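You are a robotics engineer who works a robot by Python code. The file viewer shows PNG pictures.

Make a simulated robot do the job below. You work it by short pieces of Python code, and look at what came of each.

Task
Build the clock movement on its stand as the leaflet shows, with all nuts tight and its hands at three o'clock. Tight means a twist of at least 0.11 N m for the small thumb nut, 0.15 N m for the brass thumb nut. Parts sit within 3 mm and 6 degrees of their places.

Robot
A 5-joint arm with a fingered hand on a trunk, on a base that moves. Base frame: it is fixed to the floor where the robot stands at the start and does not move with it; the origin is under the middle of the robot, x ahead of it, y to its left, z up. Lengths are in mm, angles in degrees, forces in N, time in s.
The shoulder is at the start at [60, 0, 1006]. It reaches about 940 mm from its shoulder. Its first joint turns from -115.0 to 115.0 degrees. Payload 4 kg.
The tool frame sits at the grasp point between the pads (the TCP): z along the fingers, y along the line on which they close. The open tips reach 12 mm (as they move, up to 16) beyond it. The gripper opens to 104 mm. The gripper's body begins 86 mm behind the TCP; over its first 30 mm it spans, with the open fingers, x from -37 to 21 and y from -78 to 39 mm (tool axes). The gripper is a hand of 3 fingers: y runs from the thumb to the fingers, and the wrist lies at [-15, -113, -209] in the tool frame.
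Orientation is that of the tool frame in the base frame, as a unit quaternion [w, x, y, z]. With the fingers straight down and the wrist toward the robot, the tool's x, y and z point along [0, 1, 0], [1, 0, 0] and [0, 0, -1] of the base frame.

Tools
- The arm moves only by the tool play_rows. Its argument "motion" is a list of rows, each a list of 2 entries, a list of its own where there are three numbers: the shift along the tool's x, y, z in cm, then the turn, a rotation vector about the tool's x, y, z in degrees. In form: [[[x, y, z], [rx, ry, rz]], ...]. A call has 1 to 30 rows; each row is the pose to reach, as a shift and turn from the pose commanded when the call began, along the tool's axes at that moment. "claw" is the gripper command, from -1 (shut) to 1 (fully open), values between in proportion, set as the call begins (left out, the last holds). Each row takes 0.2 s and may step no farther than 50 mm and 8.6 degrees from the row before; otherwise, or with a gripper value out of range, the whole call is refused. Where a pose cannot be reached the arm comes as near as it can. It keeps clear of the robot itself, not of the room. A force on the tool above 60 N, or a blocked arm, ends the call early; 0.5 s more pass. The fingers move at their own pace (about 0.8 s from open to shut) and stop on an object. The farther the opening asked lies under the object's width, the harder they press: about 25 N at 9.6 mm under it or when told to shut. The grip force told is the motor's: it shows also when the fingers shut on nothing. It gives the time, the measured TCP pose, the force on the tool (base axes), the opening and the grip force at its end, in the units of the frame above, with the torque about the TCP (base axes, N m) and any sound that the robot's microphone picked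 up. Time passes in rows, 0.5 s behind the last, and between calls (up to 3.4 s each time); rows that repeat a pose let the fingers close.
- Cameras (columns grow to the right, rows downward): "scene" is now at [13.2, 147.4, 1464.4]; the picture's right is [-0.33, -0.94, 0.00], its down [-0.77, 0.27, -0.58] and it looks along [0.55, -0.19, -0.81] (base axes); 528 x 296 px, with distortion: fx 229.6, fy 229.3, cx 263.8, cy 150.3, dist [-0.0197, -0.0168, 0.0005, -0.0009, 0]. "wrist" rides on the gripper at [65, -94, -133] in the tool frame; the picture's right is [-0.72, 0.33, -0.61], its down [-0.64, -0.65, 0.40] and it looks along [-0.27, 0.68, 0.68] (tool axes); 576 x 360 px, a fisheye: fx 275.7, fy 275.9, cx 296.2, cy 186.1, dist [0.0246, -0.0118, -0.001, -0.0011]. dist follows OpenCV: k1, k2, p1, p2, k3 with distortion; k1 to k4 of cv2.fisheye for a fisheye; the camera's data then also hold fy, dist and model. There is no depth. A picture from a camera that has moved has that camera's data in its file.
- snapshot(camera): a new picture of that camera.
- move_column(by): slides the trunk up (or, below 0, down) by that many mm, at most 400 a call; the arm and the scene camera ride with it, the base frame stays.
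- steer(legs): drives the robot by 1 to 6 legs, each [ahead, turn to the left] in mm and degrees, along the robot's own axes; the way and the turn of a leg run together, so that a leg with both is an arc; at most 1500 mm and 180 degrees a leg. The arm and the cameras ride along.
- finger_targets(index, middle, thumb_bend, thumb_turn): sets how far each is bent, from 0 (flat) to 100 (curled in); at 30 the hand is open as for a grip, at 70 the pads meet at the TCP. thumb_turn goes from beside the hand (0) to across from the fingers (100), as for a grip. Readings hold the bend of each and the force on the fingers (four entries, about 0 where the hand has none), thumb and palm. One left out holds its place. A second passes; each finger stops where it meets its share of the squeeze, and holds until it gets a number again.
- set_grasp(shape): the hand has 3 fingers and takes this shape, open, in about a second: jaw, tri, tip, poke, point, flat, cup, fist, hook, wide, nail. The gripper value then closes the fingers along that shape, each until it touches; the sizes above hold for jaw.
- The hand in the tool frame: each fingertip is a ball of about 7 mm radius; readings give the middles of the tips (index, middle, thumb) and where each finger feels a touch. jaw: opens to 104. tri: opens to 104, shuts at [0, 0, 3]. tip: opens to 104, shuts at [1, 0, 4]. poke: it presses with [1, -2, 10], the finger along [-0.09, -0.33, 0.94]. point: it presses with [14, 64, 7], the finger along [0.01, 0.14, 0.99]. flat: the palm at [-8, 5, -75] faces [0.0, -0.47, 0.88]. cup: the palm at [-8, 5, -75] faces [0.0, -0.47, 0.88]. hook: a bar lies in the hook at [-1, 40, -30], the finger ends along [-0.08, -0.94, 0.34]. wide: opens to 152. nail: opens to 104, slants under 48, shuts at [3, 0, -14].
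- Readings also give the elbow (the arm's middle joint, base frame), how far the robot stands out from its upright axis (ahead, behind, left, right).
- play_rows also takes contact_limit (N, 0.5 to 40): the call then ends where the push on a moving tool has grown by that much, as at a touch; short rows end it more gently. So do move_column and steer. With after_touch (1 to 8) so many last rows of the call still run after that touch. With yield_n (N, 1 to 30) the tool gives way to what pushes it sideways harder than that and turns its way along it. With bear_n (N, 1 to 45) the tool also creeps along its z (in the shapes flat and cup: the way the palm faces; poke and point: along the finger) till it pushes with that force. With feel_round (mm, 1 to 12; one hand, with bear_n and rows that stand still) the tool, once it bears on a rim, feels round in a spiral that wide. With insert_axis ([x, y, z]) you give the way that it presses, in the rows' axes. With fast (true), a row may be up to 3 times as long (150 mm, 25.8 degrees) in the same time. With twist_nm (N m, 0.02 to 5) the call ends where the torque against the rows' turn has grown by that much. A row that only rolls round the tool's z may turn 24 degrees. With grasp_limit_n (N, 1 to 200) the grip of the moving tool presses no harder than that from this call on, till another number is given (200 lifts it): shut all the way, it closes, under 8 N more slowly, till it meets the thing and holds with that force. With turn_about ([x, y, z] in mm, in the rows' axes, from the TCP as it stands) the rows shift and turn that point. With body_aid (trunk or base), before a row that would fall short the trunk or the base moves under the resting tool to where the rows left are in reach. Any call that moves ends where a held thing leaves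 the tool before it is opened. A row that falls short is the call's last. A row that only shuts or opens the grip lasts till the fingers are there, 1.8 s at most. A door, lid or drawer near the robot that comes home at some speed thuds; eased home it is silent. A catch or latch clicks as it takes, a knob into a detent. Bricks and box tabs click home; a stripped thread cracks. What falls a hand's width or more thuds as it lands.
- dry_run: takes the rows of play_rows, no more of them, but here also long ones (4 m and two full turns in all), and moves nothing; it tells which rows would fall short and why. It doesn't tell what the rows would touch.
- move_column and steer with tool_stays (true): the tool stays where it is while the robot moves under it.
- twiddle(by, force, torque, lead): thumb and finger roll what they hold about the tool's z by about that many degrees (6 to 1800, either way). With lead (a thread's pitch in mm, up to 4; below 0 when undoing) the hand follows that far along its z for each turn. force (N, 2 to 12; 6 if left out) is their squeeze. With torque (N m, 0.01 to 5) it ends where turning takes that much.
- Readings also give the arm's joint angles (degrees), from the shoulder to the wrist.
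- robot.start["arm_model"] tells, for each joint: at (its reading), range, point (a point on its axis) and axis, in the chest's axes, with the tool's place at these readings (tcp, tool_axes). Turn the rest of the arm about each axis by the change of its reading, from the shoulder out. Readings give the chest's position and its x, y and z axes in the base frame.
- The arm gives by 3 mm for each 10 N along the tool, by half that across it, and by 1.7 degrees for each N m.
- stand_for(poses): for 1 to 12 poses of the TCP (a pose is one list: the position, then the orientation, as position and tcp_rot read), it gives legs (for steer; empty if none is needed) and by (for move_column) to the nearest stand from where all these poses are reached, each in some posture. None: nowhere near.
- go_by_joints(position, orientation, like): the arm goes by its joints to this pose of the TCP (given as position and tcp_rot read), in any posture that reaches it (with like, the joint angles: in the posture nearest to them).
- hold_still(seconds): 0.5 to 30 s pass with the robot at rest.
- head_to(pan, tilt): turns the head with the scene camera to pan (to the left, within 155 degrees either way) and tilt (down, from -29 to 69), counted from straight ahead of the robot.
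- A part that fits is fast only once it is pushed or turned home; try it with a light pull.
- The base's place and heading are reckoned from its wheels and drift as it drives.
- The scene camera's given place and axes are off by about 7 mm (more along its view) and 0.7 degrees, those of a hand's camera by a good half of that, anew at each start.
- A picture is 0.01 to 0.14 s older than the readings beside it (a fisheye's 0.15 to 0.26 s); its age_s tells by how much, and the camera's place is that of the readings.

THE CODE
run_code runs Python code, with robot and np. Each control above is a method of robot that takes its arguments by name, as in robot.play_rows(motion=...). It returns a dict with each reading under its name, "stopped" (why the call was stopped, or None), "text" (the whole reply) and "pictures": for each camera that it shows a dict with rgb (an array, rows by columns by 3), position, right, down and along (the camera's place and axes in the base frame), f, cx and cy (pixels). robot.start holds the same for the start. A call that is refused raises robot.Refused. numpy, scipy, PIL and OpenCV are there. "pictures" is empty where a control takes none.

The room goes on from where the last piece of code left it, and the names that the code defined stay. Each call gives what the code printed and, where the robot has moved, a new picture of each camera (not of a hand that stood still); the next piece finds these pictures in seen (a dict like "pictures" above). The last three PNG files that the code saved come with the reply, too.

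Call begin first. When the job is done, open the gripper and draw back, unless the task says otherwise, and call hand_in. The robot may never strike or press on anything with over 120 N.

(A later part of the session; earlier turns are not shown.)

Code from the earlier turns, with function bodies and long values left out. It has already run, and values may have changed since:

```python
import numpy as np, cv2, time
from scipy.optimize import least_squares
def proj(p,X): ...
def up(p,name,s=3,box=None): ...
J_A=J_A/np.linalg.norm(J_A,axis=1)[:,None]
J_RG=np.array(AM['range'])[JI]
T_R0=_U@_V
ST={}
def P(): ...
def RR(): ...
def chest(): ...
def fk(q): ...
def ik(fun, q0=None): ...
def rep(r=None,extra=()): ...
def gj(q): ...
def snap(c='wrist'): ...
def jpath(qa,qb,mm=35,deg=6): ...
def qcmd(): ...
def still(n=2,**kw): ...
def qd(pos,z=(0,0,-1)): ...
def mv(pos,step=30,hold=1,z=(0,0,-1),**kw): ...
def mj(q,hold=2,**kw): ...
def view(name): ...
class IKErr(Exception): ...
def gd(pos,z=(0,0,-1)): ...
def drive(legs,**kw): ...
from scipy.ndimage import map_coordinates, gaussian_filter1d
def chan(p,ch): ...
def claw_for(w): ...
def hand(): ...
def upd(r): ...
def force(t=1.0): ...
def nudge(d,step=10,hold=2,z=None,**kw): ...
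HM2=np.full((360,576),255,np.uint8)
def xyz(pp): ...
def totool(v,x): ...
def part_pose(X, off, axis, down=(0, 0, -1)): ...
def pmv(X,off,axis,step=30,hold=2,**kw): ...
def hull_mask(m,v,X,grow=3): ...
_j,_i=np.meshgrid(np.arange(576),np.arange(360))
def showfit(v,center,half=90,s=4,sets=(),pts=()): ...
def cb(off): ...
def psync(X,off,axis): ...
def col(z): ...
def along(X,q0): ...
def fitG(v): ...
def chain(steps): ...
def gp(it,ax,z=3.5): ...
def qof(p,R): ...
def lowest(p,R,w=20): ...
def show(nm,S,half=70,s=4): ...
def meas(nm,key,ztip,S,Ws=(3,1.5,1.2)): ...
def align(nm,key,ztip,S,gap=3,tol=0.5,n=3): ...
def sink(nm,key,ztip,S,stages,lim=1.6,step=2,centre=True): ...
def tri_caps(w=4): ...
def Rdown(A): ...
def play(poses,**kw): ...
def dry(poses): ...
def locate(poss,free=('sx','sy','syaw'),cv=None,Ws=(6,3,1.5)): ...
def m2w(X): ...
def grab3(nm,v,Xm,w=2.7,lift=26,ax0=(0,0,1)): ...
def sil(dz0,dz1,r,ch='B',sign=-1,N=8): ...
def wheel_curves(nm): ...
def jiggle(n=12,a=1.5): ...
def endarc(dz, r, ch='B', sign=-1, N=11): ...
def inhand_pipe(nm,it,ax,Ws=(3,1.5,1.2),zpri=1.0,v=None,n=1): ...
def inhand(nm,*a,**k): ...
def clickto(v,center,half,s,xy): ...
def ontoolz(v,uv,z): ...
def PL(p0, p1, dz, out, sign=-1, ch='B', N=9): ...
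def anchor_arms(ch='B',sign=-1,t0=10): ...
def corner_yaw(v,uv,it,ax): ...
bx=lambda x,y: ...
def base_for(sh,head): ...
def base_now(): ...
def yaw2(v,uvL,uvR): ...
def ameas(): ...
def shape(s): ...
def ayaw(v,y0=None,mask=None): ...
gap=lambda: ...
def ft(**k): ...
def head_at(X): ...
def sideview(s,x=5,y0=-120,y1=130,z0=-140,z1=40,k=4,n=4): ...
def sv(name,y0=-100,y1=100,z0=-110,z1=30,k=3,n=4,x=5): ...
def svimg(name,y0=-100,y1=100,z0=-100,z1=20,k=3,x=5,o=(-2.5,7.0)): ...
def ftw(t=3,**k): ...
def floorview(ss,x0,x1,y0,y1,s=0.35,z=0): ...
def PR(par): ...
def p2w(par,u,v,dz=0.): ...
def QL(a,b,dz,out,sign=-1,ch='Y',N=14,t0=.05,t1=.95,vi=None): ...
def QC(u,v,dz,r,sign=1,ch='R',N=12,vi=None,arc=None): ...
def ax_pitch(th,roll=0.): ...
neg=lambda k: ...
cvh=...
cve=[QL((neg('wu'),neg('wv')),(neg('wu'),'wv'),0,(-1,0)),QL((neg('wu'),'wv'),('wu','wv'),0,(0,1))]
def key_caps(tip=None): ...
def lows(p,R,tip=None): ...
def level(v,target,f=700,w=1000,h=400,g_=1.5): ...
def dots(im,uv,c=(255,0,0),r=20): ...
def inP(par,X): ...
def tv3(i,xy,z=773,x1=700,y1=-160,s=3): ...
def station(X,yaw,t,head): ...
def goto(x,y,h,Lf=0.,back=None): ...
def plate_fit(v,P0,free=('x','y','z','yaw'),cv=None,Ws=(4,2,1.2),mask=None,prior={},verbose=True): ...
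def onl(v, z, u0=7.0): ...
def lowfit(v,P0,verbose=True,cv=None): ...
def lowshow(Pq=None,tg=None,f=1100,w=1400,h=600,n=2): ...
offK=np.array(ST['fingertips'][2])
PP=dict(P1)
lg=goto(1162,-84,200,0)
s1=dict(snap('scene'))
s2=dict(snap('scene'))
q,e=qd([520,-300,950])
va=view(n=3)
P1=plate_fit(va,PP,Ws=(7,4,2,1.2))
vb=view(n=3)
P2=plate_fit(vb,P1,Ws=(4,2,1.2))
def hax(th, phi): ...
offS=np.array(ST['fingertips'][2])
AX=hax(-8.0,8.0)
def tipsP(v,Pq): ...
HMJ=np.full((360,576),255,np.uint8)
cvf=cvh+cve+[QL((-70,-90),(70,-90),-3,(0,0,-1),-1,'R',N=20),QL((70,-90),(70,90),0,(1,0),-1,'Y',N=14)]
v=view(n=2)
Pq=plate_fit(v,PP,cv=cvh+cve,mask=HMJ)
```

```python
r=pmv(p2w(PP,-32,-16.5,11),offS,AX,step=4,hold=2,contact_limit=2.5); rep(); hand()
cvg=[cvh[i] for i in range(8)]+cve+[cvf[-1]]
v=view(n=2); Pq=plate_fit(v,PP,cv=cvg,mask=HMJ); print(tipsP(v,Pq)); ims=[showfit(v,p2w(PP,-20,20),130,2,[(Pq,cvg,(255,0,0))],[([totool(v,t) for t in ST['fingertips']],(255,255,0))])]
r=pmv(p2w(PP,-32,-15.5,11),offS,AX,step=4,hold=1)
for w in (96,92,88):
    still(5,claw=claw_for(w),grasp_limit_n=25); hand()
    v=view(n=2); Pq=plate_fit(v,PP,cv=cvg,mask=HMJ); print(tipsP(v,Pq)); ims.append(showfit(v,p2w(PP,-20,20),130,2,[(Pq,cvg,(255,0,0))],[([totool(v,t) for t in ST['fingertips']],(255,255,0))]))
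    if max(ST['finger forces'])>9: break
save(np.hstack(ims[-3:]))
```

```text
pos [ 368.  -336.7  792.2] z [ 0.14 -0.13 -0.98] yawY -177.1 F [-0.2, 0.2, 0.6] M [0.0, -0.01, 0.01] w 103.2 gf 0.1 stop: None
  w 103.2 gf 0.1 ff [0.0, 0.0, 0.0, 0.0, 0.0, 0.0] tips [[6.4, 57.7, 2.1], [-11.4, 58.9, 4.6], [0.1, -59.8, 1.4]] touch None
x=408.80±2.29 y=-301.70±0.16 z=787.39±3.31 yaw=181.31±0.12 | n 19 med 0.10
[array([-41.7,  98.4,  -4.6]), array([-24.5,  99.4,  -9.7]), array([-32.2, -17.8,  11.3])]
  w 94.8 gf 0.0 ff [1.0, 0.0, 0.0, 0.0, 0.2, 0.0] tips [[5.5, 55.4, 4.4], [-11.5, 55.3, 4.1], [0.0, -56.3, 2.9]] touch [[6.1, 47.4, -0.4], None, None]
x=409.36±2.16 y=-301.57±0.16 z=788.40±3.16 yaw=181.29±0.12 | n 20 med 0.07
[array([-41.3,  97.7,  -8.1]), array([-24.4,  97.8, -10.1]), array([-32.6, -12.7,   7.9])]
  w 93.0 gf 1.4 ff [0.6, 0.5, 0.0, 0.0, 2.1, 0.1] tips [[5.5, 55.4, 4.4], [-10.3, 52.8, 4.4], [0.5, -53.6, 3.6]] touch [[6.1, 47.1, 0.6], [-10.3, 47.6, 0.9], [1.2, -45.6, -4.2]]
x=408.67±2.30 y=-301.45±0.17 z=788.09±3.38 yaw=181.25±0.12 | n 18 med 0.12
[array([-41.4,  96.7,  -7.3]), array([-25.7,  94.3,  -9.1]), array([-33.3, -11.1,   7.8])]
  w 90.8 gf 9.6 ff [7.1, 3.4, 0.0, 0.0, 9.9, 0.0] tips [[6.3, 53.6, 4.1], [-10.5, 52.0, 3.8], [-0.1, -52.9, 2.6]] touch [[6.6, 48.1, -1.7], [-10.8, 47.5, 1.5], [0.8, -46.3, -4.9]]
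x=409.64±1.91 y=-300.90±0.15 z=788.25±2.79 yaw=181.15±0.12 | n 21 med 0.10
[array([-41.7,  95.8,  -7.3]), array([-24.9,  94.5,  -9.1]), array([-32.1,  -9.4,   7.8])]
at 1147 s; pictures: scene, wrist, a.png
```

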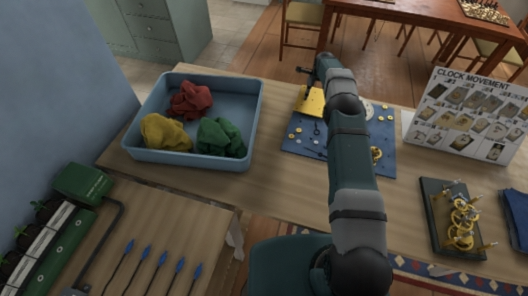

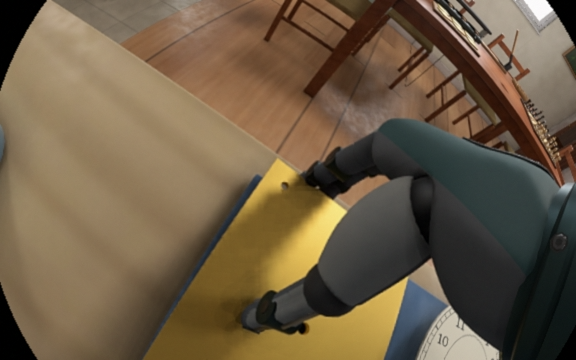

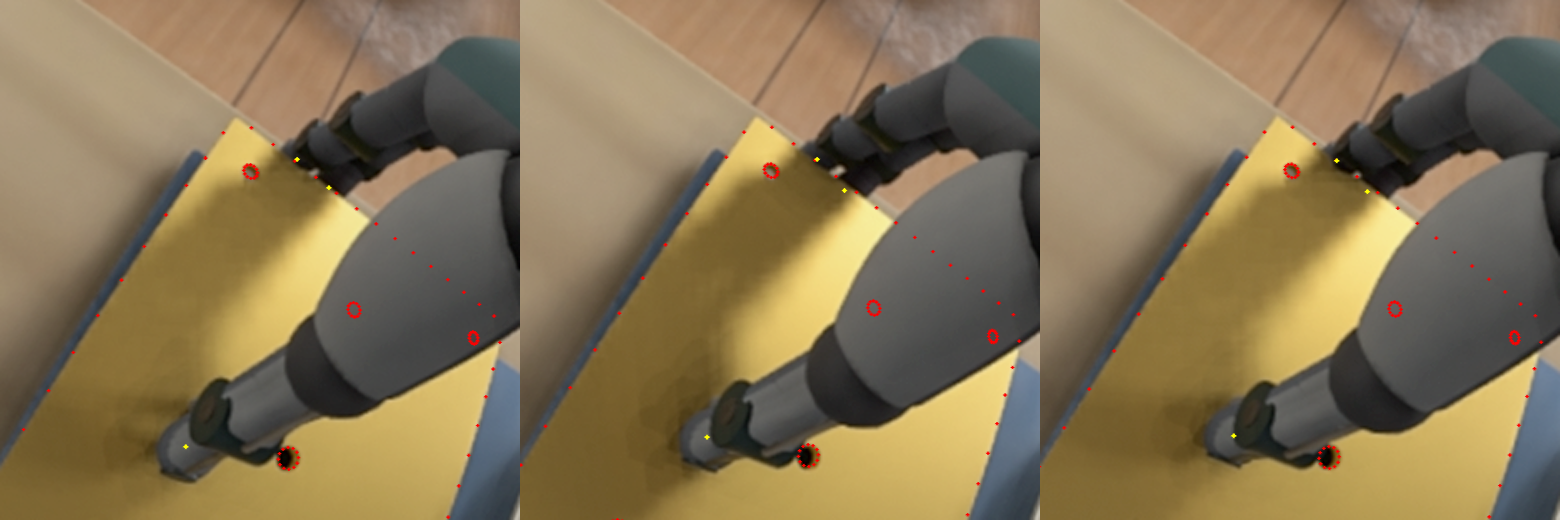

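```python
still(4,claw=claw_for(85)); hand()
F0=force(3); hand(); print(F0)
v0=view(n=2)
r=nudge([0,0,7],step=1.5,hold=2); rep(); hand()
F1=force(3); hand(); print(F1,F1-F0)
v1=view(n=2)
save(np.hstack([showfit(v,totool(v,[0,-5,0]),130,3,[],[([totool(v,t) for t in ST['fingertips']],(255,255,0))]) for v in (v0,v1)]))
```

```text
w 88.9 gf 10.3 ff [6.3, 4.1, 0.0, 0.1, 10.1, 0.1] tips [[6.3, 53.6, 4.1], [-10.5, 52.0, 3.8], [-0.8, -50.7, 3.5]] touch [[6.1, 47.8, -0.2], [-11.4, 47.9, -0.3], [0.3, -45.9, -5.3]]
  w 91.7 gf 17.7 ff [11.9, 6.0, 0.0, 0.1, 17.2, 0.1] tips [[6.2, 52.5, 5.1], [-11.4, 50.8, 2.7], [-0.8, -50.7, 3.5]] touch [[6.0, 48.1, -0.3], [-11.0, 48.0, 1.2], [0.9, -46.2, -4.2]]
[-0.52  2.5   1.5 ]
pos [ 368.1 -336.9  797.3] z [ 0.14 -0.13 -0.98] yawY -177.3 F [-0.3, 0.2, -5.4] M [-0.11, 0.04, 0.01] w 90.4 gf 15.8 stop: None
  w 90.4 gf 15.8 ff [12.2, 7.9, 0.0, 0.0, 16.8, 0.1] tips [[5.9, 54.0, 3.8], [-11.9, 51.7, 3.8], [1.0, -49.8, 2.4]] touch [[5.9, 47.3, 0.4], [-10.8, 48.3, 2.3], [2.7, -45.5, -4.7]]
  w 81.5 gf 0.1 ff [0.1, 0.0, 0.0, 0.0, 0.9, 0.0] tips [[6.6, 48.6, 3.7], [-10.8, 48.9, 3.8], [-0.1, -50.9, 2.2]] touch [None, None, [7.1, -53.1, 3.9]]
[-0.62  0.07 -0.99] [-0.1  -2.43 -2.49]
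at 1156 s; pictures: scene, wrist, a.png
```

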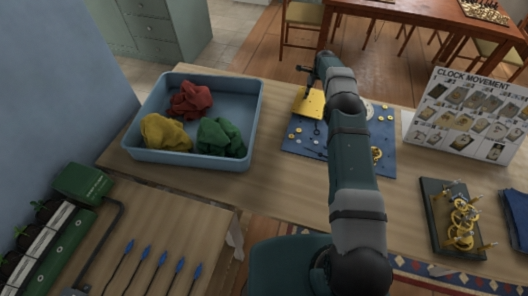

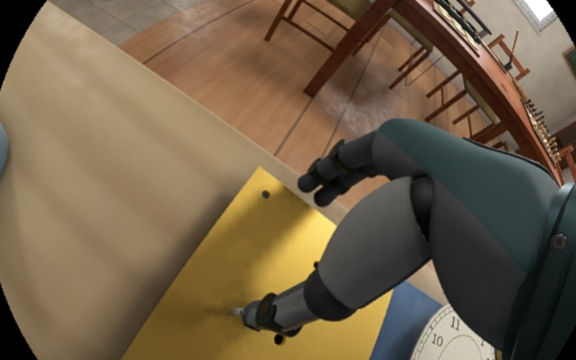

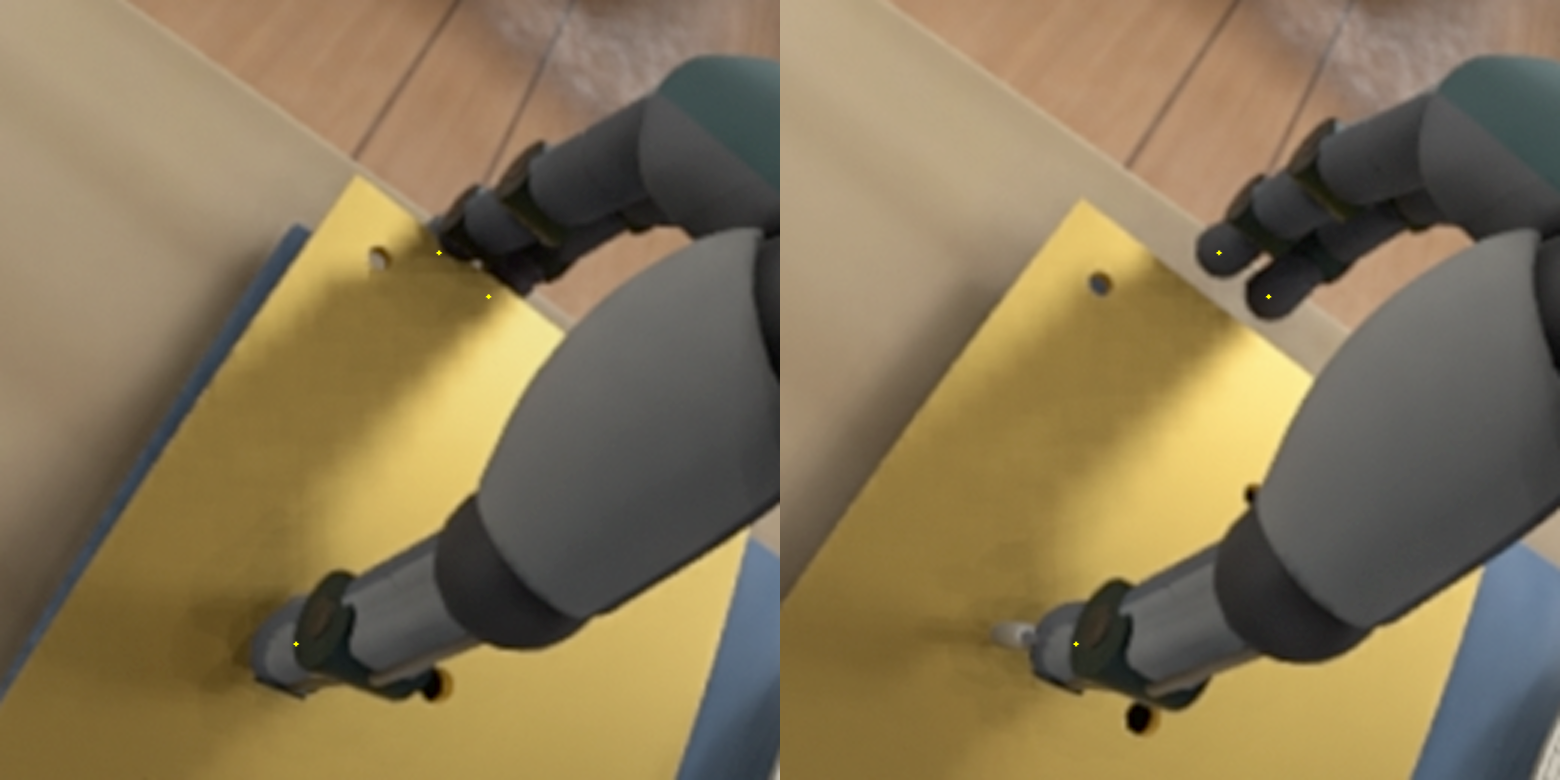

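```python
r=nudge([0,0,25],step=5,hold=0,contact_limit=4); still(3,claw=1)
pmv([470,-280,900],[0,0,0],(0,0,1),step=20,hold=3)
va=view(n=3)
def plate_search(v,P0,mask=HMJ,rng=16,yr=10):
    L_=chan(v,'R'); best=None
    H=np.array([(55,75),(-55,75),(55,-75),(-55,-75),(0,0),(40,-45),(-40,-45),(0,55)],float)
    ring=np.array([(6,0),(-6,0),(0,6),(0,-6)],float); pts=np.vstack([H]+[H+r for r in ring])
    for dy in np.arange(-yr,yr+.1,1):
        for a in np.arange(-rng,rng+.1,1.5):
            for b in np.arange(-rng,rng+.1,1.5):
                q=dict(P0,x=P0['x']+a,y=P0['y']+b,yaw=P0['yaw']+dy); uv=proj(v,p2w(q,pts[:,0],pts[:,1]))
                val=map_coordinates(L_,[uv[:,1],uv[:,0]],order=1,mode='nearest').reshape(5,-1); sc=np.clip(val[1:].min(0)-val[0],0,60).sum()
                if best is None or sc>best[0]: best=(sc,q)
    print('score',best[0]); return best[1]
P1=plate_fit(va,plate_search(va,PP),Ws=(3,2,1.2),mask=HMJ)
save(showfit(va,xyz(PP),130,3,[(P1,cvh+cve,(255,0,0))]))
```

```text
extra: {'stopped in row 1': 'the held thing left the tool; the commanded pose is now the measured one'}
score 480.0
x=423.47±0.16 y=-308.63±0.08 z=788.80±0.25 yaw=180.28±0.06 | n 124 med 0.09
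at 1168 s; pictures: scene, wrist, a.png
```

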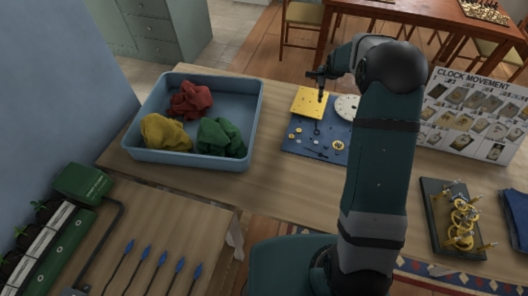

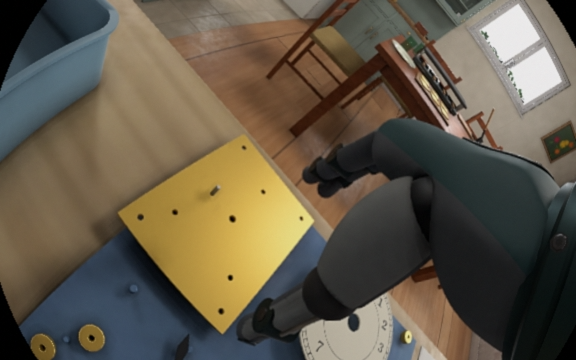

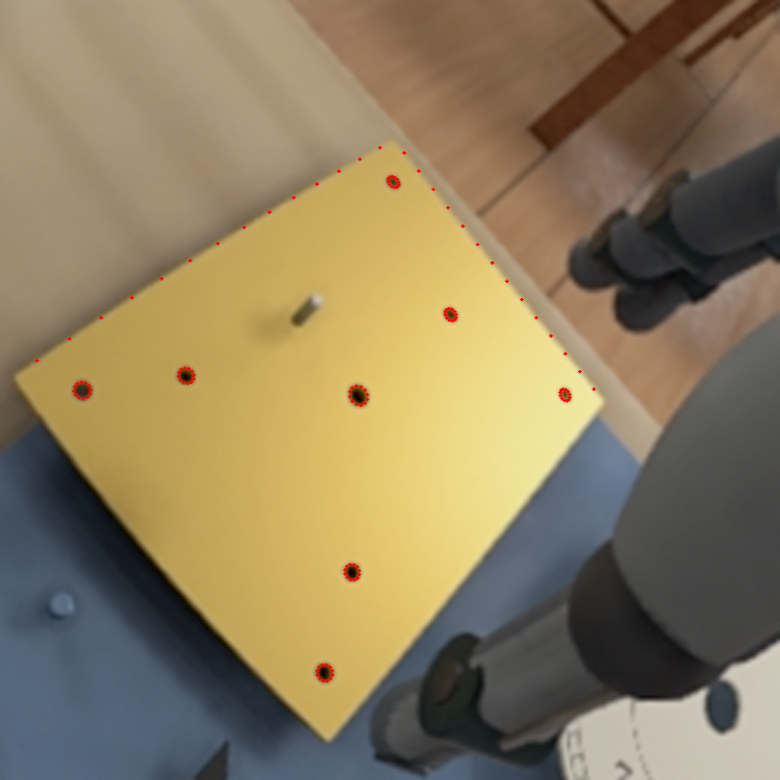

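```python
PP=dict(P1,z=787.6); MAT=dict(PP,x=415.3,y=-298.5,yaw=183.1)
hand()
offF=np.mean(ST['fingertips'][:2],0); AX=hax(-10,7)
pmv(p2w(PP,0,103,45),offF,AX,step=20,hold=0); psync(p2w(PP,0,103,45),offF,AX)
p,R=part_pose(p2w(PP,0,103,-7.5),offF,AX); print(np.degrees(np.arctan2(R[1,1],R[0,1]))%360,[inP(PP,p+R@np.array(t)) for t in ST['fingertips']])
r=pmv(p2w(PP,0,103,-7.5),offF,AX,step=5,hold=2,contact_limit=2.5); rep(); hand()
ims=[]
for vv in (97,92,87,82):
    r=pmv(p2w(PP,0,vv,-7.5),offF,AX,step=1.5,hold=1,contact_limit=12); print(vv,ST['ft_force'],ST['finger forces'],ST.get('touch'),r['stopped'])
    v=view(); ims.append(gain(v['rgb'],1.3))
    if r['stopped']: break
while len(ims)<4: ims.append(ims[0]*0)
save(np.vstack([np.hstack(ims[:2]),np.hstack(ims[2:])]))
```

```text
w 96.1 gf 0.1 ff [0.1, 0.1, 0.0, 0.0, 0.1, 0.0] tips [[6.4, 58.3, 3.0], [-11.2, 58.7, 4.0], [0.0, -59.1, 0.4]] touch None
181.98304333414913 [array([ -8.67, 102.82,  -5.92]), array([  8.67, 103.18,  -9.08]), array([  1.42, -12.24,  16.24])]
pos [ 377.9 -309.6  794. ] z [ 0.17 -0.12 -0.98] yawY -177.9 F [0.3, -0.8, -0.3] M [-0.01, 0.0, -0.02] w 96.1 gf 0.2 stop: None
  w 96.1 gf 0.2 ff [0.0, 0.0, 0.0, 0.0, 0.1, 0.0] tips [[6.4, 58.3, 3.0], [-11.2, 58.7, 4.0], [0.0, -59.1, 0.4]] touch None
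97 [-1.3, -0.8, -0.3] [1.0, 0.0, 0.0, 0.0, 0.1, 0.0] [[6.2, 50.5, -0.7], None, None] None
92 [-2.0, 0.1, -1.7] [2.7, 0.0, 0.0, 0.1, 0.0, 0.1] [[6.7, 45.0, 3.8], None, None] None
87 [-2.6, 1.6, 0.1] [2.6, 0.0, 0.0, 0.1, 0.0, 0.0] [[7.2, 45.4, 3.9], None, None] None
82 [-1.5, -1.3, -1.7] [2.4, 0.1, 0.0, 0.0, 0.0, 0.0] [[6.1, 44.5, 3.9], None, None] None
at 1186 s; pictures: scene, wrist, a.png
```

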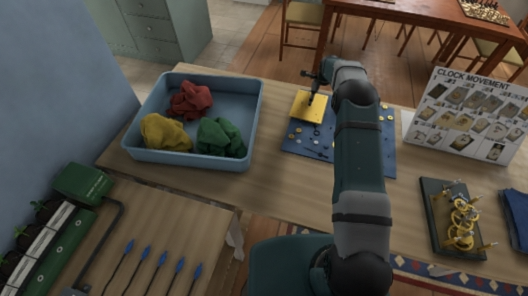

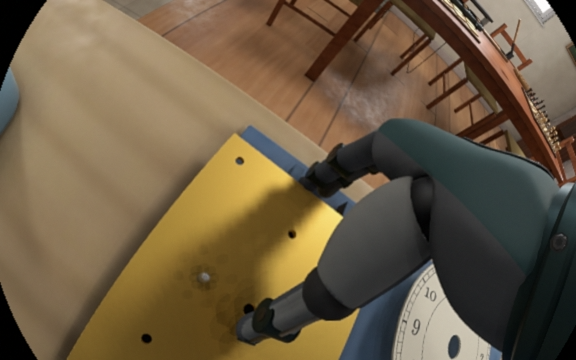

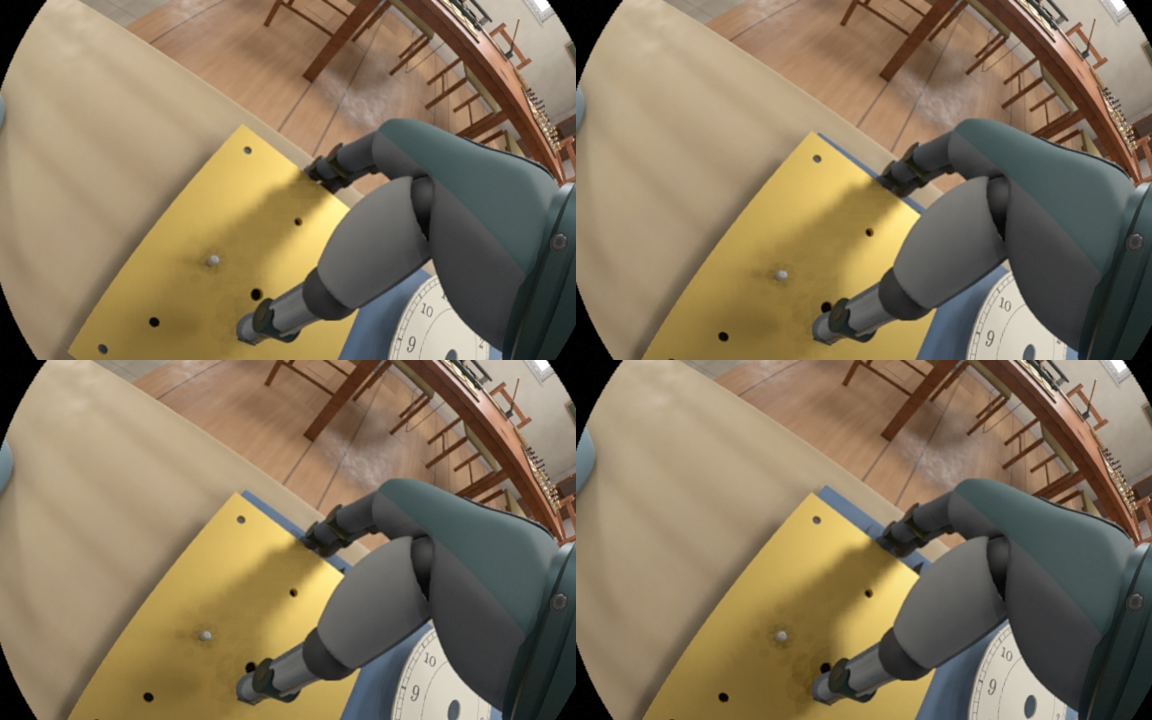

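```python
hand(); ims=[]
for vv in (80,78,76,74):
    r=pmv(p2w(PP,0,vv,-7.5),offF,AX,step=1,hold=1,contact_limit=12); print(vv,ST['ft_force'],ST['finger forces'],ST.get('touch'),r['stopped'],{k:r[k] for k in r if 'sound' in k})
    v=view(); ims.append(gain(v['rgb'],1.3))
    if r['stopped'] or max(ST['finger forces'])<0.4: break
while len(ims)<4: ims.append(ims[0]*0)
save(np.vstack([np.hstack(ims[:2]),np.hstack(ims[2:])]))
```

```text
w 92.9 gf 0.1 ff [2.4, 0.1, 0.0, 0.0, 0.0, 0.0] tips [[5.5, 49.2, 5.5], [-11.2, 58.7, 4.0], [1.2, -58.5, 0.6]] touch [[6.1, 44.5, 3.9], None, None]
80 [-2.2, 0.6, -1.0] [2.9, 0.0, 0.0, 0.1, 0.1, 0.0] [[8.2, 46.0, 3.6], None, None] None {}
78 [-1.8, -0.2, -0.1] [2.4, 0.0, 0.1, 0.1, 0.0, 0.0] [[6.9, 43.2, 4.3], None, None] None {}
76 [-1.8, 1.1, -0.5] [2.0, 0.0, 0.0, 0.0, 0.1, 0.0] [[8.0, 46.6, 3.6], None, None] None {}
74 [-1.9, -0.2, -0.5] [1.9, 0.1, 0.0, 0.1, 0.0, 0.0] [[7.9, 44.7, 3.8], None, None] None {}
at 1196 s; pictures: scene, wrist, a.png
```

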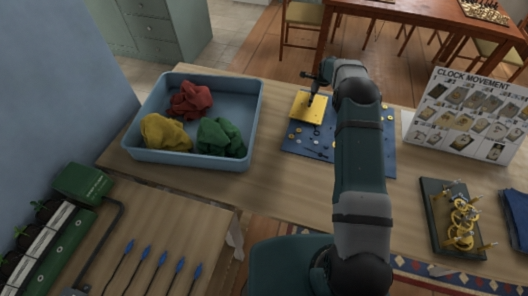

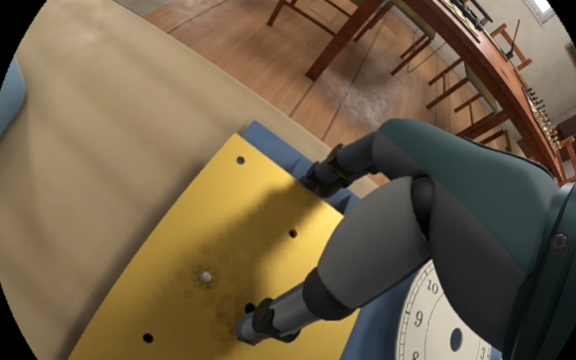

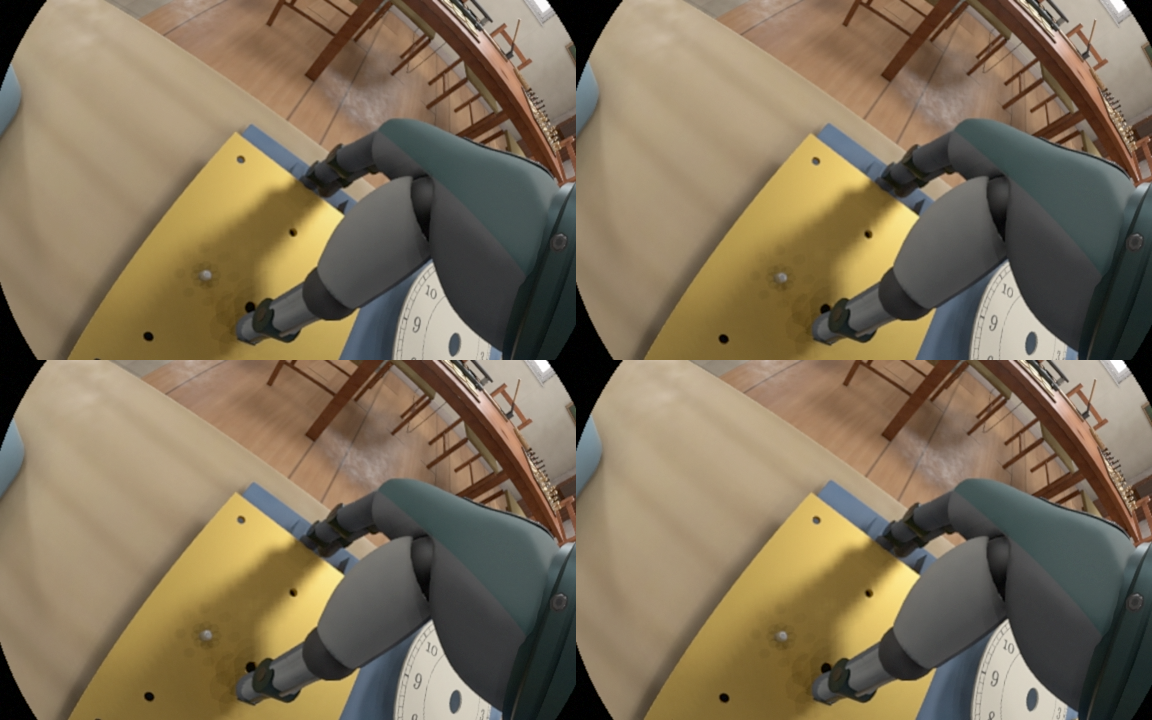

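```python
v0=view(n=2)
r=pmv(p2w(PP,0,84,-5),offF,AX,step=3,hold=0); r=nudge([0,0,35],step=6,hold=0,contact_limit=4)
pmv([470,-280,900],[0,0,0],(0,0,1),step=20,hold=3)
va=view(n=3)
P1=plate_search(va,dict(PP,x=PP['x']+28),rng=12); P1.update(a=0,b=0)
P1=plate_fit(va,P1,free=('x','y','z','yaw','a','b'),Ws=(4,2,1.2),mask=HMJ); print(inP(MAT,xyz(P1)))
save(np.hstack([showfit(va,xyz(PP),130,3,[(P1,cvh+cve,(255,0,0))]),showfit(v0,p2w(MAT,0,72),65,6)]))
```

```text
score 480.0
x=455.06±0.13 y=-307.33±0.08 z=789.23±0.27 yaw=181.08±0.07 a=0.05±0.15 b=-0.15±0.23 | n 124 med 0.10
[-10.96 -39.23   1.63]
at 1208 s; pictures: scene, wrist, a.png
```

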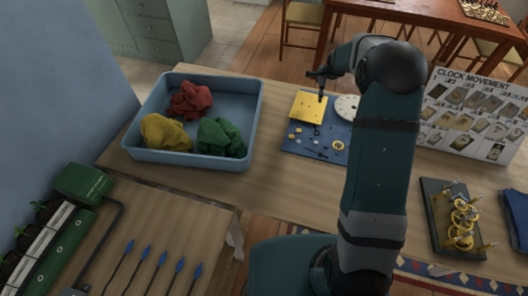

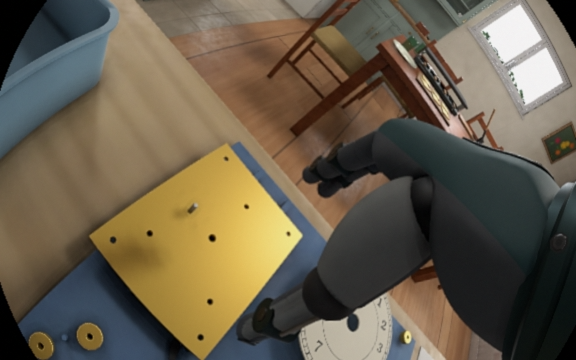

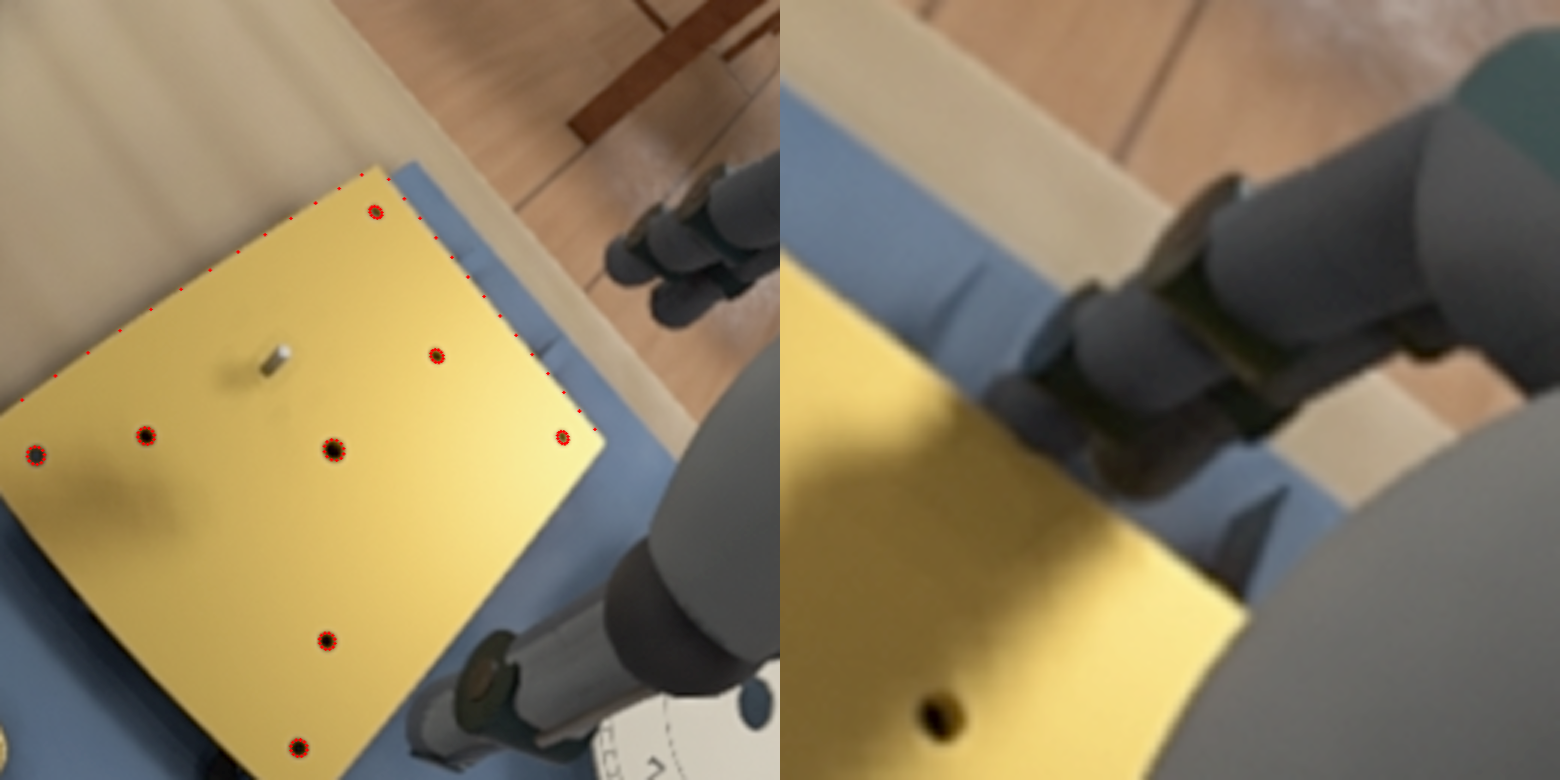

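```python
src='''
ROLL=[0.]
def part_pose(X,off,axis,down=(0,0,-1)):
    X=np.array(X,float); off=np.array(off,float); axis=np.array(axis,float)/np.linalg.norm(axis); c,Cc=chest(); d=Cc.T@(X-c)-[60,0,0]
    q,e=ik(lambda p,R,q: np.r_[p+R@off-X,300*(R@axis-np.array(down,float))],[np.clip(-np.degrees(np.arctan2(d[1],d[0])),-110,110),30,90,20 if ROLL[0]==0 else -10,ROLL[0]])
    if e>1.0 or q[2]>145.5 or q[2]<6 or q[1]<-17: raise IKErr(f'{X} {e:.1f} {q}')
    return fk(q)
def q180(X,off,pitch,roll):
    # joints that put the tool point off at X with the hand's axis pitched down by pitch and the given roll
    X=np.array(X,float); off=np.array(off,float); c,Cc=chest(); d=Cc.T@(X-c)-[60,0,0]
    def f(x):
        q=np.r_[x,roll]; p,R=fk(q); return np.r_[p+R@off-X,5*(q[1]+q[2]+q[3]-P180-pitch)]
    s=least_squares(f,[-np.degrees(np.arctan2(d[1],d[0])),30,90,0],bounds=(J_RG[:4,0]+.5,J_RG[:4,1]-.5)); q=np.r_[s.x,roll]
    if np.linalg.norm(s.fun)>0.5 or q[2]>145.5 or q[2]<6 or q[1]<-17: raise IKErr(f'{X} {q}')
    return q
'''
open('lib33.py','w').write(src); exec(src)
HA=T_R0.T@J_A[4]; print('roll axis in tool',HA)
q=np.array([0,30,90,20,0.]); a=fk(q)[1]@HA; print(a,np.degrees(np.arcsin(-a[2])))
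P180=140-np.degrees(np.arcsin(-a[2]*np.sign(HA[2]))); print(P180)
PP=dict(P1,z=788.0,a=0,b=0)
offF=np.array([0,22,4.])
for roll in(171,-171,165,-165):
    q=q180(p2w(PP,11,-100,-11),offF,84,roll); p,R=fk(q); print(roll,q,'z',R[:,2],'x',R[:,0],'yaw',np.degrees(np.arctan2(R[1,2],R[0,2]))%360,'cam',p+R@CP)
```

```text
roll axis in tool [-0.   0.6  0.8]
[-0.6  -0.22 -0.77] 50.020636895205165
89.97936310479483
171 [ -0.15  44.5   92.01  37.47 171.  ] z [-0.6  -0.32 -0.73] x [-0.49  0.87  0.02] yaw 208.3015486938787 cam [ 531.89 -236.19  952.65]
-171 [  -0.77   45.03   90.85   38.1  -171.  ] z [-0.66 -0.15 -0.73] x [-0.21  0.98 -0.02] yaw 193.03001963143566 cam [ 549.06 -226.42  950.53]
165 [  0.09  44.37  92.28  37.33 165.  ] z [-0.57 -0.37 -0.73] x [-0.57  0.82  0.03] yaw 213.3711985876054 cam [ 526.94 -240.54  953.32]
-165 [  -0.94   45.26   90.35   38.37 -165.  ] z [-0.67 -0.09 -0.73] x [-0.11  0.99 -0.03] yaw 187.8964730307284 cam [ 555.37 -224.38  949.81]
at 1208 s; pictures: none, as the robot has not moved
```

```python
src='''
def state180(off):
    q=qcmd(); return cb(off),q[1]+q[2]+q[3]-P180,q[4]
def l180(X,off,pitch=None,roll=None,step=10,deg=4,st=None):
    X0,p0,r0=state180(off) if st is None else st; X=np.array(X,float); pitch=p0 if pitch is None else pitch; roll=r0 if roll is None else roll
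    n=int(max(1,np.ceil(np.linalg.norm(X-X0)/step),np.ceil(np.hypot(pitch-p0,roll-r0)/deg)))
    return [fk(q180(X0+(X-X0)*k/n,off,p0+(pitch-p0)*k/n,r0+(roll-r0)*k/n)) for k in range(1,n+1)]
def m180(X,off,pitch=None,roll=None,step=10,deg=4,hold=2,**kw):
    ps=l180(X,off,pitch,roll,step,deg); return play(ps+ps[-1:]*hold,**kw)
'''
open('lib34.py','w').write(src); exec(src)
mv([560,-280,960],hold=0)
shape('tri'); still(6,claw=claw_for(30)); hand()
offF=np.mean(ST['fingertips'][:2],0)
q=q180([580,-285,940],offF,84,-168); print(q,qcmd())
print(min(lowest(p,R,30) for p,R in jpath(qcmd(),q)))
mj(q,hold=0); gj(q); ST['cmd_lost']=False; ROLL[0]=-168
m180([570,-290,850],offF,hold=3); rep()
va=view(n=3); save(showfit(va,xyz(PP),150,3,[(PP,cvh+cve,(255,0,0))]))
```

```text
w 94.4 gf 0.0 ff [0.0, 0.1, 0.0, 0.0, 0.0, 0.0] tips [[8.6, 58.0, 2.8], [-9.4, 58.6, 3.8], [0.3, -58.5, 0.7]] touch None
  w 31.1 gf 0.2 ff [0.1, 0.1, 0.0, 0.0, 0.1, 0.0] tips [[9.5, 22.0, 3.7], [-8.9, 22.2, 4.1], [-0.5, -23.5, 3.0]] touch None
[  -0.91   26.71   92.17   55.1  -168.  ] [  3.68  20.12 105.74  17.13   0.02]
931.2361230134537
pos [ 555.1 -292.3  868.4] z [-0.67 -0.12 -0.73] yawY 8.0 F [0.3, -0.1, 0.0] M [0.0, -0.02, -0.02] w 31.1 gf 0.1 stop: None
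at 1225 s; pictures: scene, wrist, a.png
```

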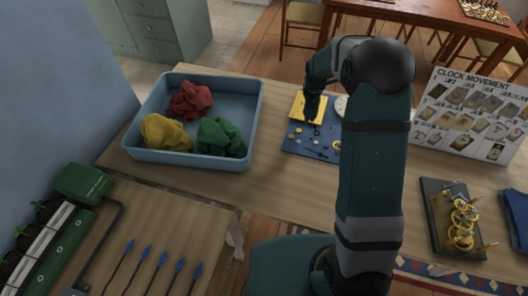

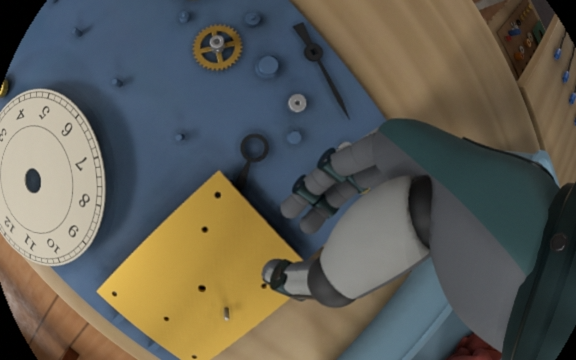

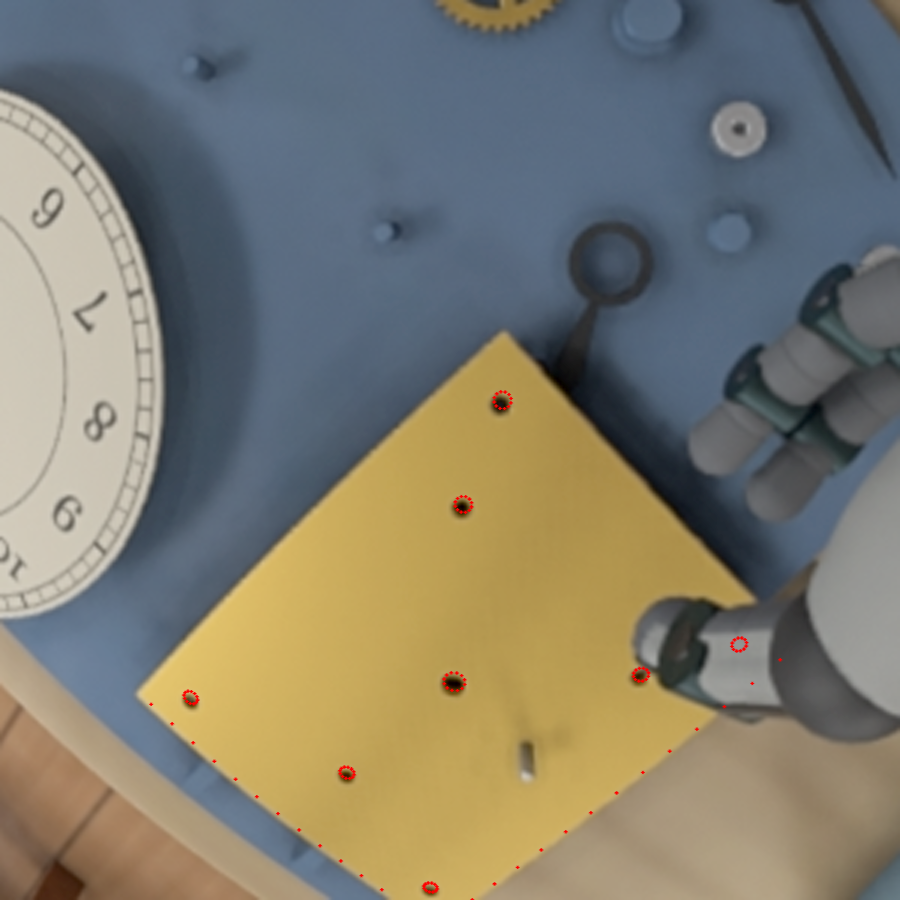

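```python
def handmask_now(v,grow=3):
    m=HM2.copy(); T=np.array(ST['fingertips']); E=np.r_[np.eye(3),-np.eye(3)]
    th=T[2]; ip=np.array([2,-22+(th[1]+10.5)*0.66,-15.]); mc=np.array([5,-25+(th[1]+10.5)*0.25,-48.])
    segs=[(th,ip,10),(ip,mc,11),(mc,(8,-20,-85),15)]
    for t in T[:2]:
        if t[2]>-20: segs+=[(t,(t[0],t[1]+12,-12),9),((t[0],t[1]+12,-12),(t[0],30+t[1]*.4,-33),10),((t[0],30+t[1]*.4,-33),(t[0],27,-76),11)]
    for a,b,r in segs: hull_mask(m,v,[totool(v,np.array(c,float)+d*r) for c in(a,b) for d in E],grow)
    cv2.fillPoly(m,[np.array([(365,135),(380,112),(576,112),(576,360),(490,360),(420,260),(365,200)])],0); m[np.hypot(_j-296,_i-186)>292]=0
    return m
cv4=cvh+[QL((-70,-90),(70,-90),0,(0,-1),-1,'Y',N=20),QL((70,-90),(70,90),0,(1,0),-1,'Y',N=20),cve[0],cve[1]]
P1=plate_fit(va,PP,cv=cv4,mask=handmask_now(va)); PP.update({k:P1[k] for k in('x','y','z','yaw')})
def onl(v,z,u0=5.):
    X=p2w(PP,u0-v*np.tan(np.radians(9.1)),v); X[2]=z; return X
r=m180(onl(-102,800),offF,step=10,hold=0,contact_limit=3)
r=m180(onl(-102,783),offF,step=3,hold=1,contact_limit=2.5); hand()
for z in (780,778.5,777.5,776.5,775.5):
    r=m180(onl(-102,z),offF,step=2,hold=2,contact_limit=3); print(z,P()+RR()@offF,ST['finger forces'],ST.get('touch'),ST['fingertips'][:2])
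    if max(ST['finger forces'])>0.4 or r['stopped']: break
def chk(P0,free=('x','y','z','yaw'),Ws=(4,2,1.2),half=100,s=4,n=2,tg=None):
    v=view(n=n); Pq=plate_fit(v,P0,free=free,cv=cv4,mask=handmask_now(v),Ws=Ws); print('  tips in plate',tipsP(v,Pq))
    return v,Pq,showfit(v,totool(v,[0,0,10]) if tg is None else tg,half,s,[(Pq,cv4,(255,0,0))],[([totool(v,t) for t in ST['fingertips']],(255,255,0))])
v,Pq,im=chk(PP); save(im)
```

```text
x=454.05±0.11 y=-307.82±0.08 z=788.78±0.21 yaw=181.19±0.06 | n 128 med 0.12
  w 31.1 gf 0.1 ff [0.0, 0.1, 0.1, 0.0, 0.1, 0.0] tips [[9.5, 22.0, 3.7], [-8.9, 22.2, 4.1], [-0.5, -23.5, 3.0]] touch None
780 [ 556.12 -284.92  778.9 ] [0.0, 0.0, 0.0, 0.0, 0.0, 0.1] None [[9.5, 22.0, 3.7], [-8.9, 22.2, 4.1]]
778.5 [ 554.92 -284.82  778.3 ] [0.1, 0.6, 0.1, 0.1, 0.0, 0.0] [None, [-8.0, 41.1, 0.3], None] [[9.5, 22.0, 3.7], [-8.9, 22.2, 4.1]]
x=454.00±0.09 y=-307.32±0.07 z=788.44±0.16 yaw=181.13±0.05 | n 104 med 0.18
  tips in plate [array([  29.9, -100.6,  -10. ]), array([  11.6, -102.7,  -10. ]), array([ 16.6, -69.1,  21.7])]
at 1231 s; pictures: scene, wrist, a.png
```

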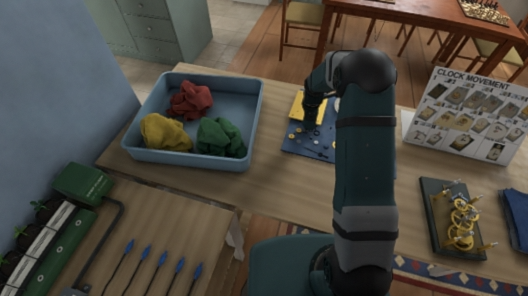

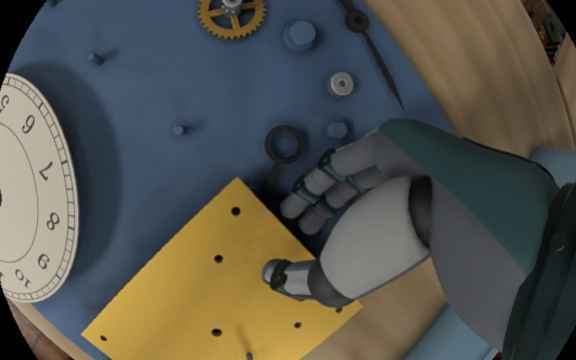

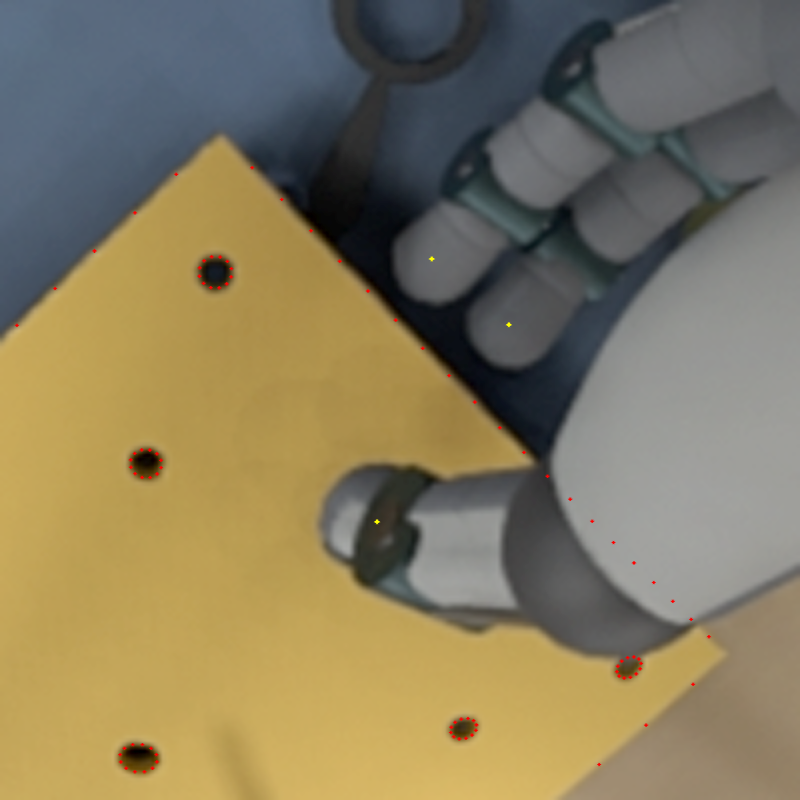

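```python
PP.update({k:Pq[k] for k in('x','y','z','yaw')})
offM=np.array(ST['fingertips'][1])
r=m180(cb(offM)+[3,0,45],offM,step=8,hold=0)
r=m180(p2w(PP,80,8,35),offM,step=20,hold=1)
r=m180(p2w(PP,80,8,12),offM,step=5,hold=2,contact_limit=2.5)
v,Pq,im=chk(PP,half=150,s=3); save(im); print(inP(MAT,xyz(Pq)))
```

```text
x=454.92±0.22 y=-307.42±0.44 z=789.09±0.46 yaw=181.04±0.13 | n 57 med 0.16
  tips in plate [array([98.1,  7.9, 11.5]), array([79.7,  8.4, 11.5]), array([89.5, 40.9, 43.2])]
[-11.05 -39.08   1.49]
at 1236 s; pictures: scene, wrist, a.png
```

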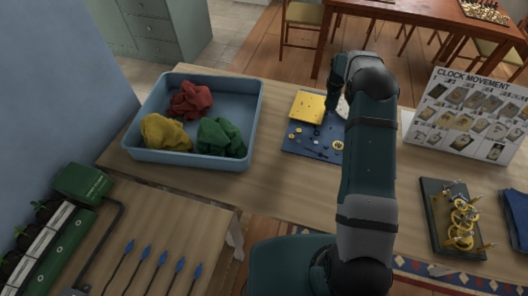

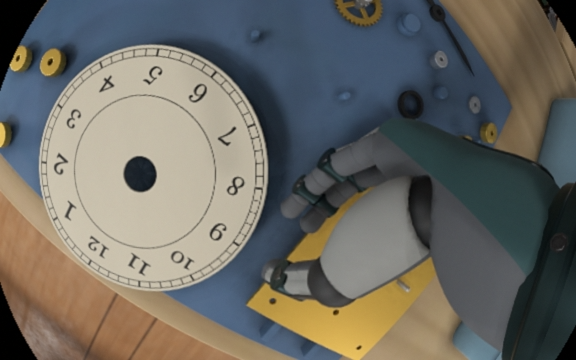

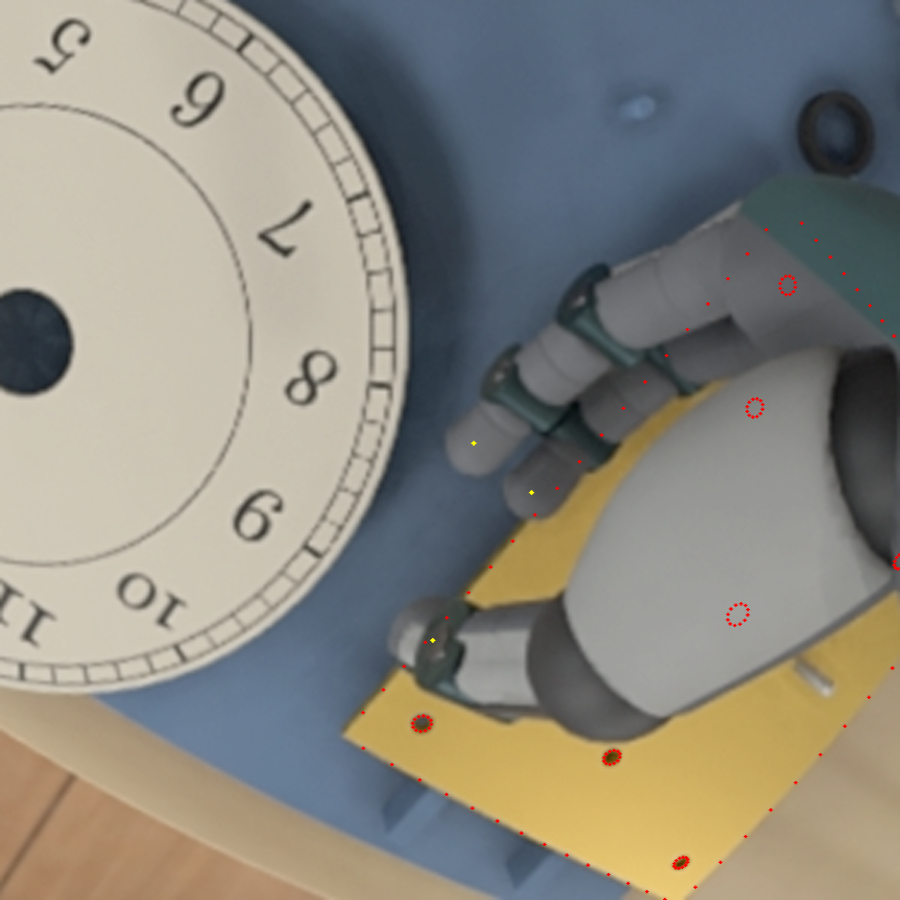

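```python
DV=[v]
r=m180(p2w(PP,80,8,-1.5),offM,step=3,hold=1,contact_limit=2.5); hand()
Pc=dict(PP)
for uu in (72,66,61):
    r=m180(p2w(PP,uu,8,-1.5),offM,step=1.2,hold=1,contact_limit=8); print(uu,ST['finger forces'],ST.get('touch'),r['stopped'])
    Pc['y']=PP['y']-(76-uu)
    v=view(n=1); Pc=plate_fit(v,plate_search(v,Pc,rng=6,yr=5),free=('x','y','z','yaw'),cv=cv4,mask=handmask_now(v)); print(inP(MAT,xyz(Pc)))
save(showfit(v,totool(v,[0,0,10]),150,3,[(Pc,cv4,(255,0,0))]))
```

```text
w 31.3 gf 0.1 ff [0.1, 0.0, 0.0, 0.0, 0.1, 0.0] tips [[9.5, 22.0, 3.7], [-8.9, 22.2, 4.1], [-0.5, -23.5, 3.0]] touch None
72 [0.0, 2.8, 0.0, 0.0, 0.0, 0.1] [None, [-14.4, 36.3, -8.4], None] None
score 180.0
x=453.75±0.22 y=-309.92±0.43 z=788.77±0.43 yaw=180.89±0.15 | n 49 med 0.15
[-13.48 -37.78   1.17]
66 [0.1, 2.1, 0.0, 0.0, 0.0, 0.1] [None, [-15.6, 36.4, -8.6], None] None
score 180.8856
x=454.46±0.23 y=-316.57±0.46 z=788.89±0.46 yaw=180.10±0.16 | n 45 med 0.14
[-20.16 -38.12   1.29]
61 [0.1, 2.8, 0.1, 0.0, 0.0, 0.0] [None, [-15.3, 37.1, -8.0], None] None
score 180.63072
x=454.24±0.22 y=-320.52±0.44 z=787.83±0.45 yaw=180.26±0.15 | n 46 med 0.12
[-24.1  -37.69   0.23]
at 1243 s; pictures: scene, wrist, a.png
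```

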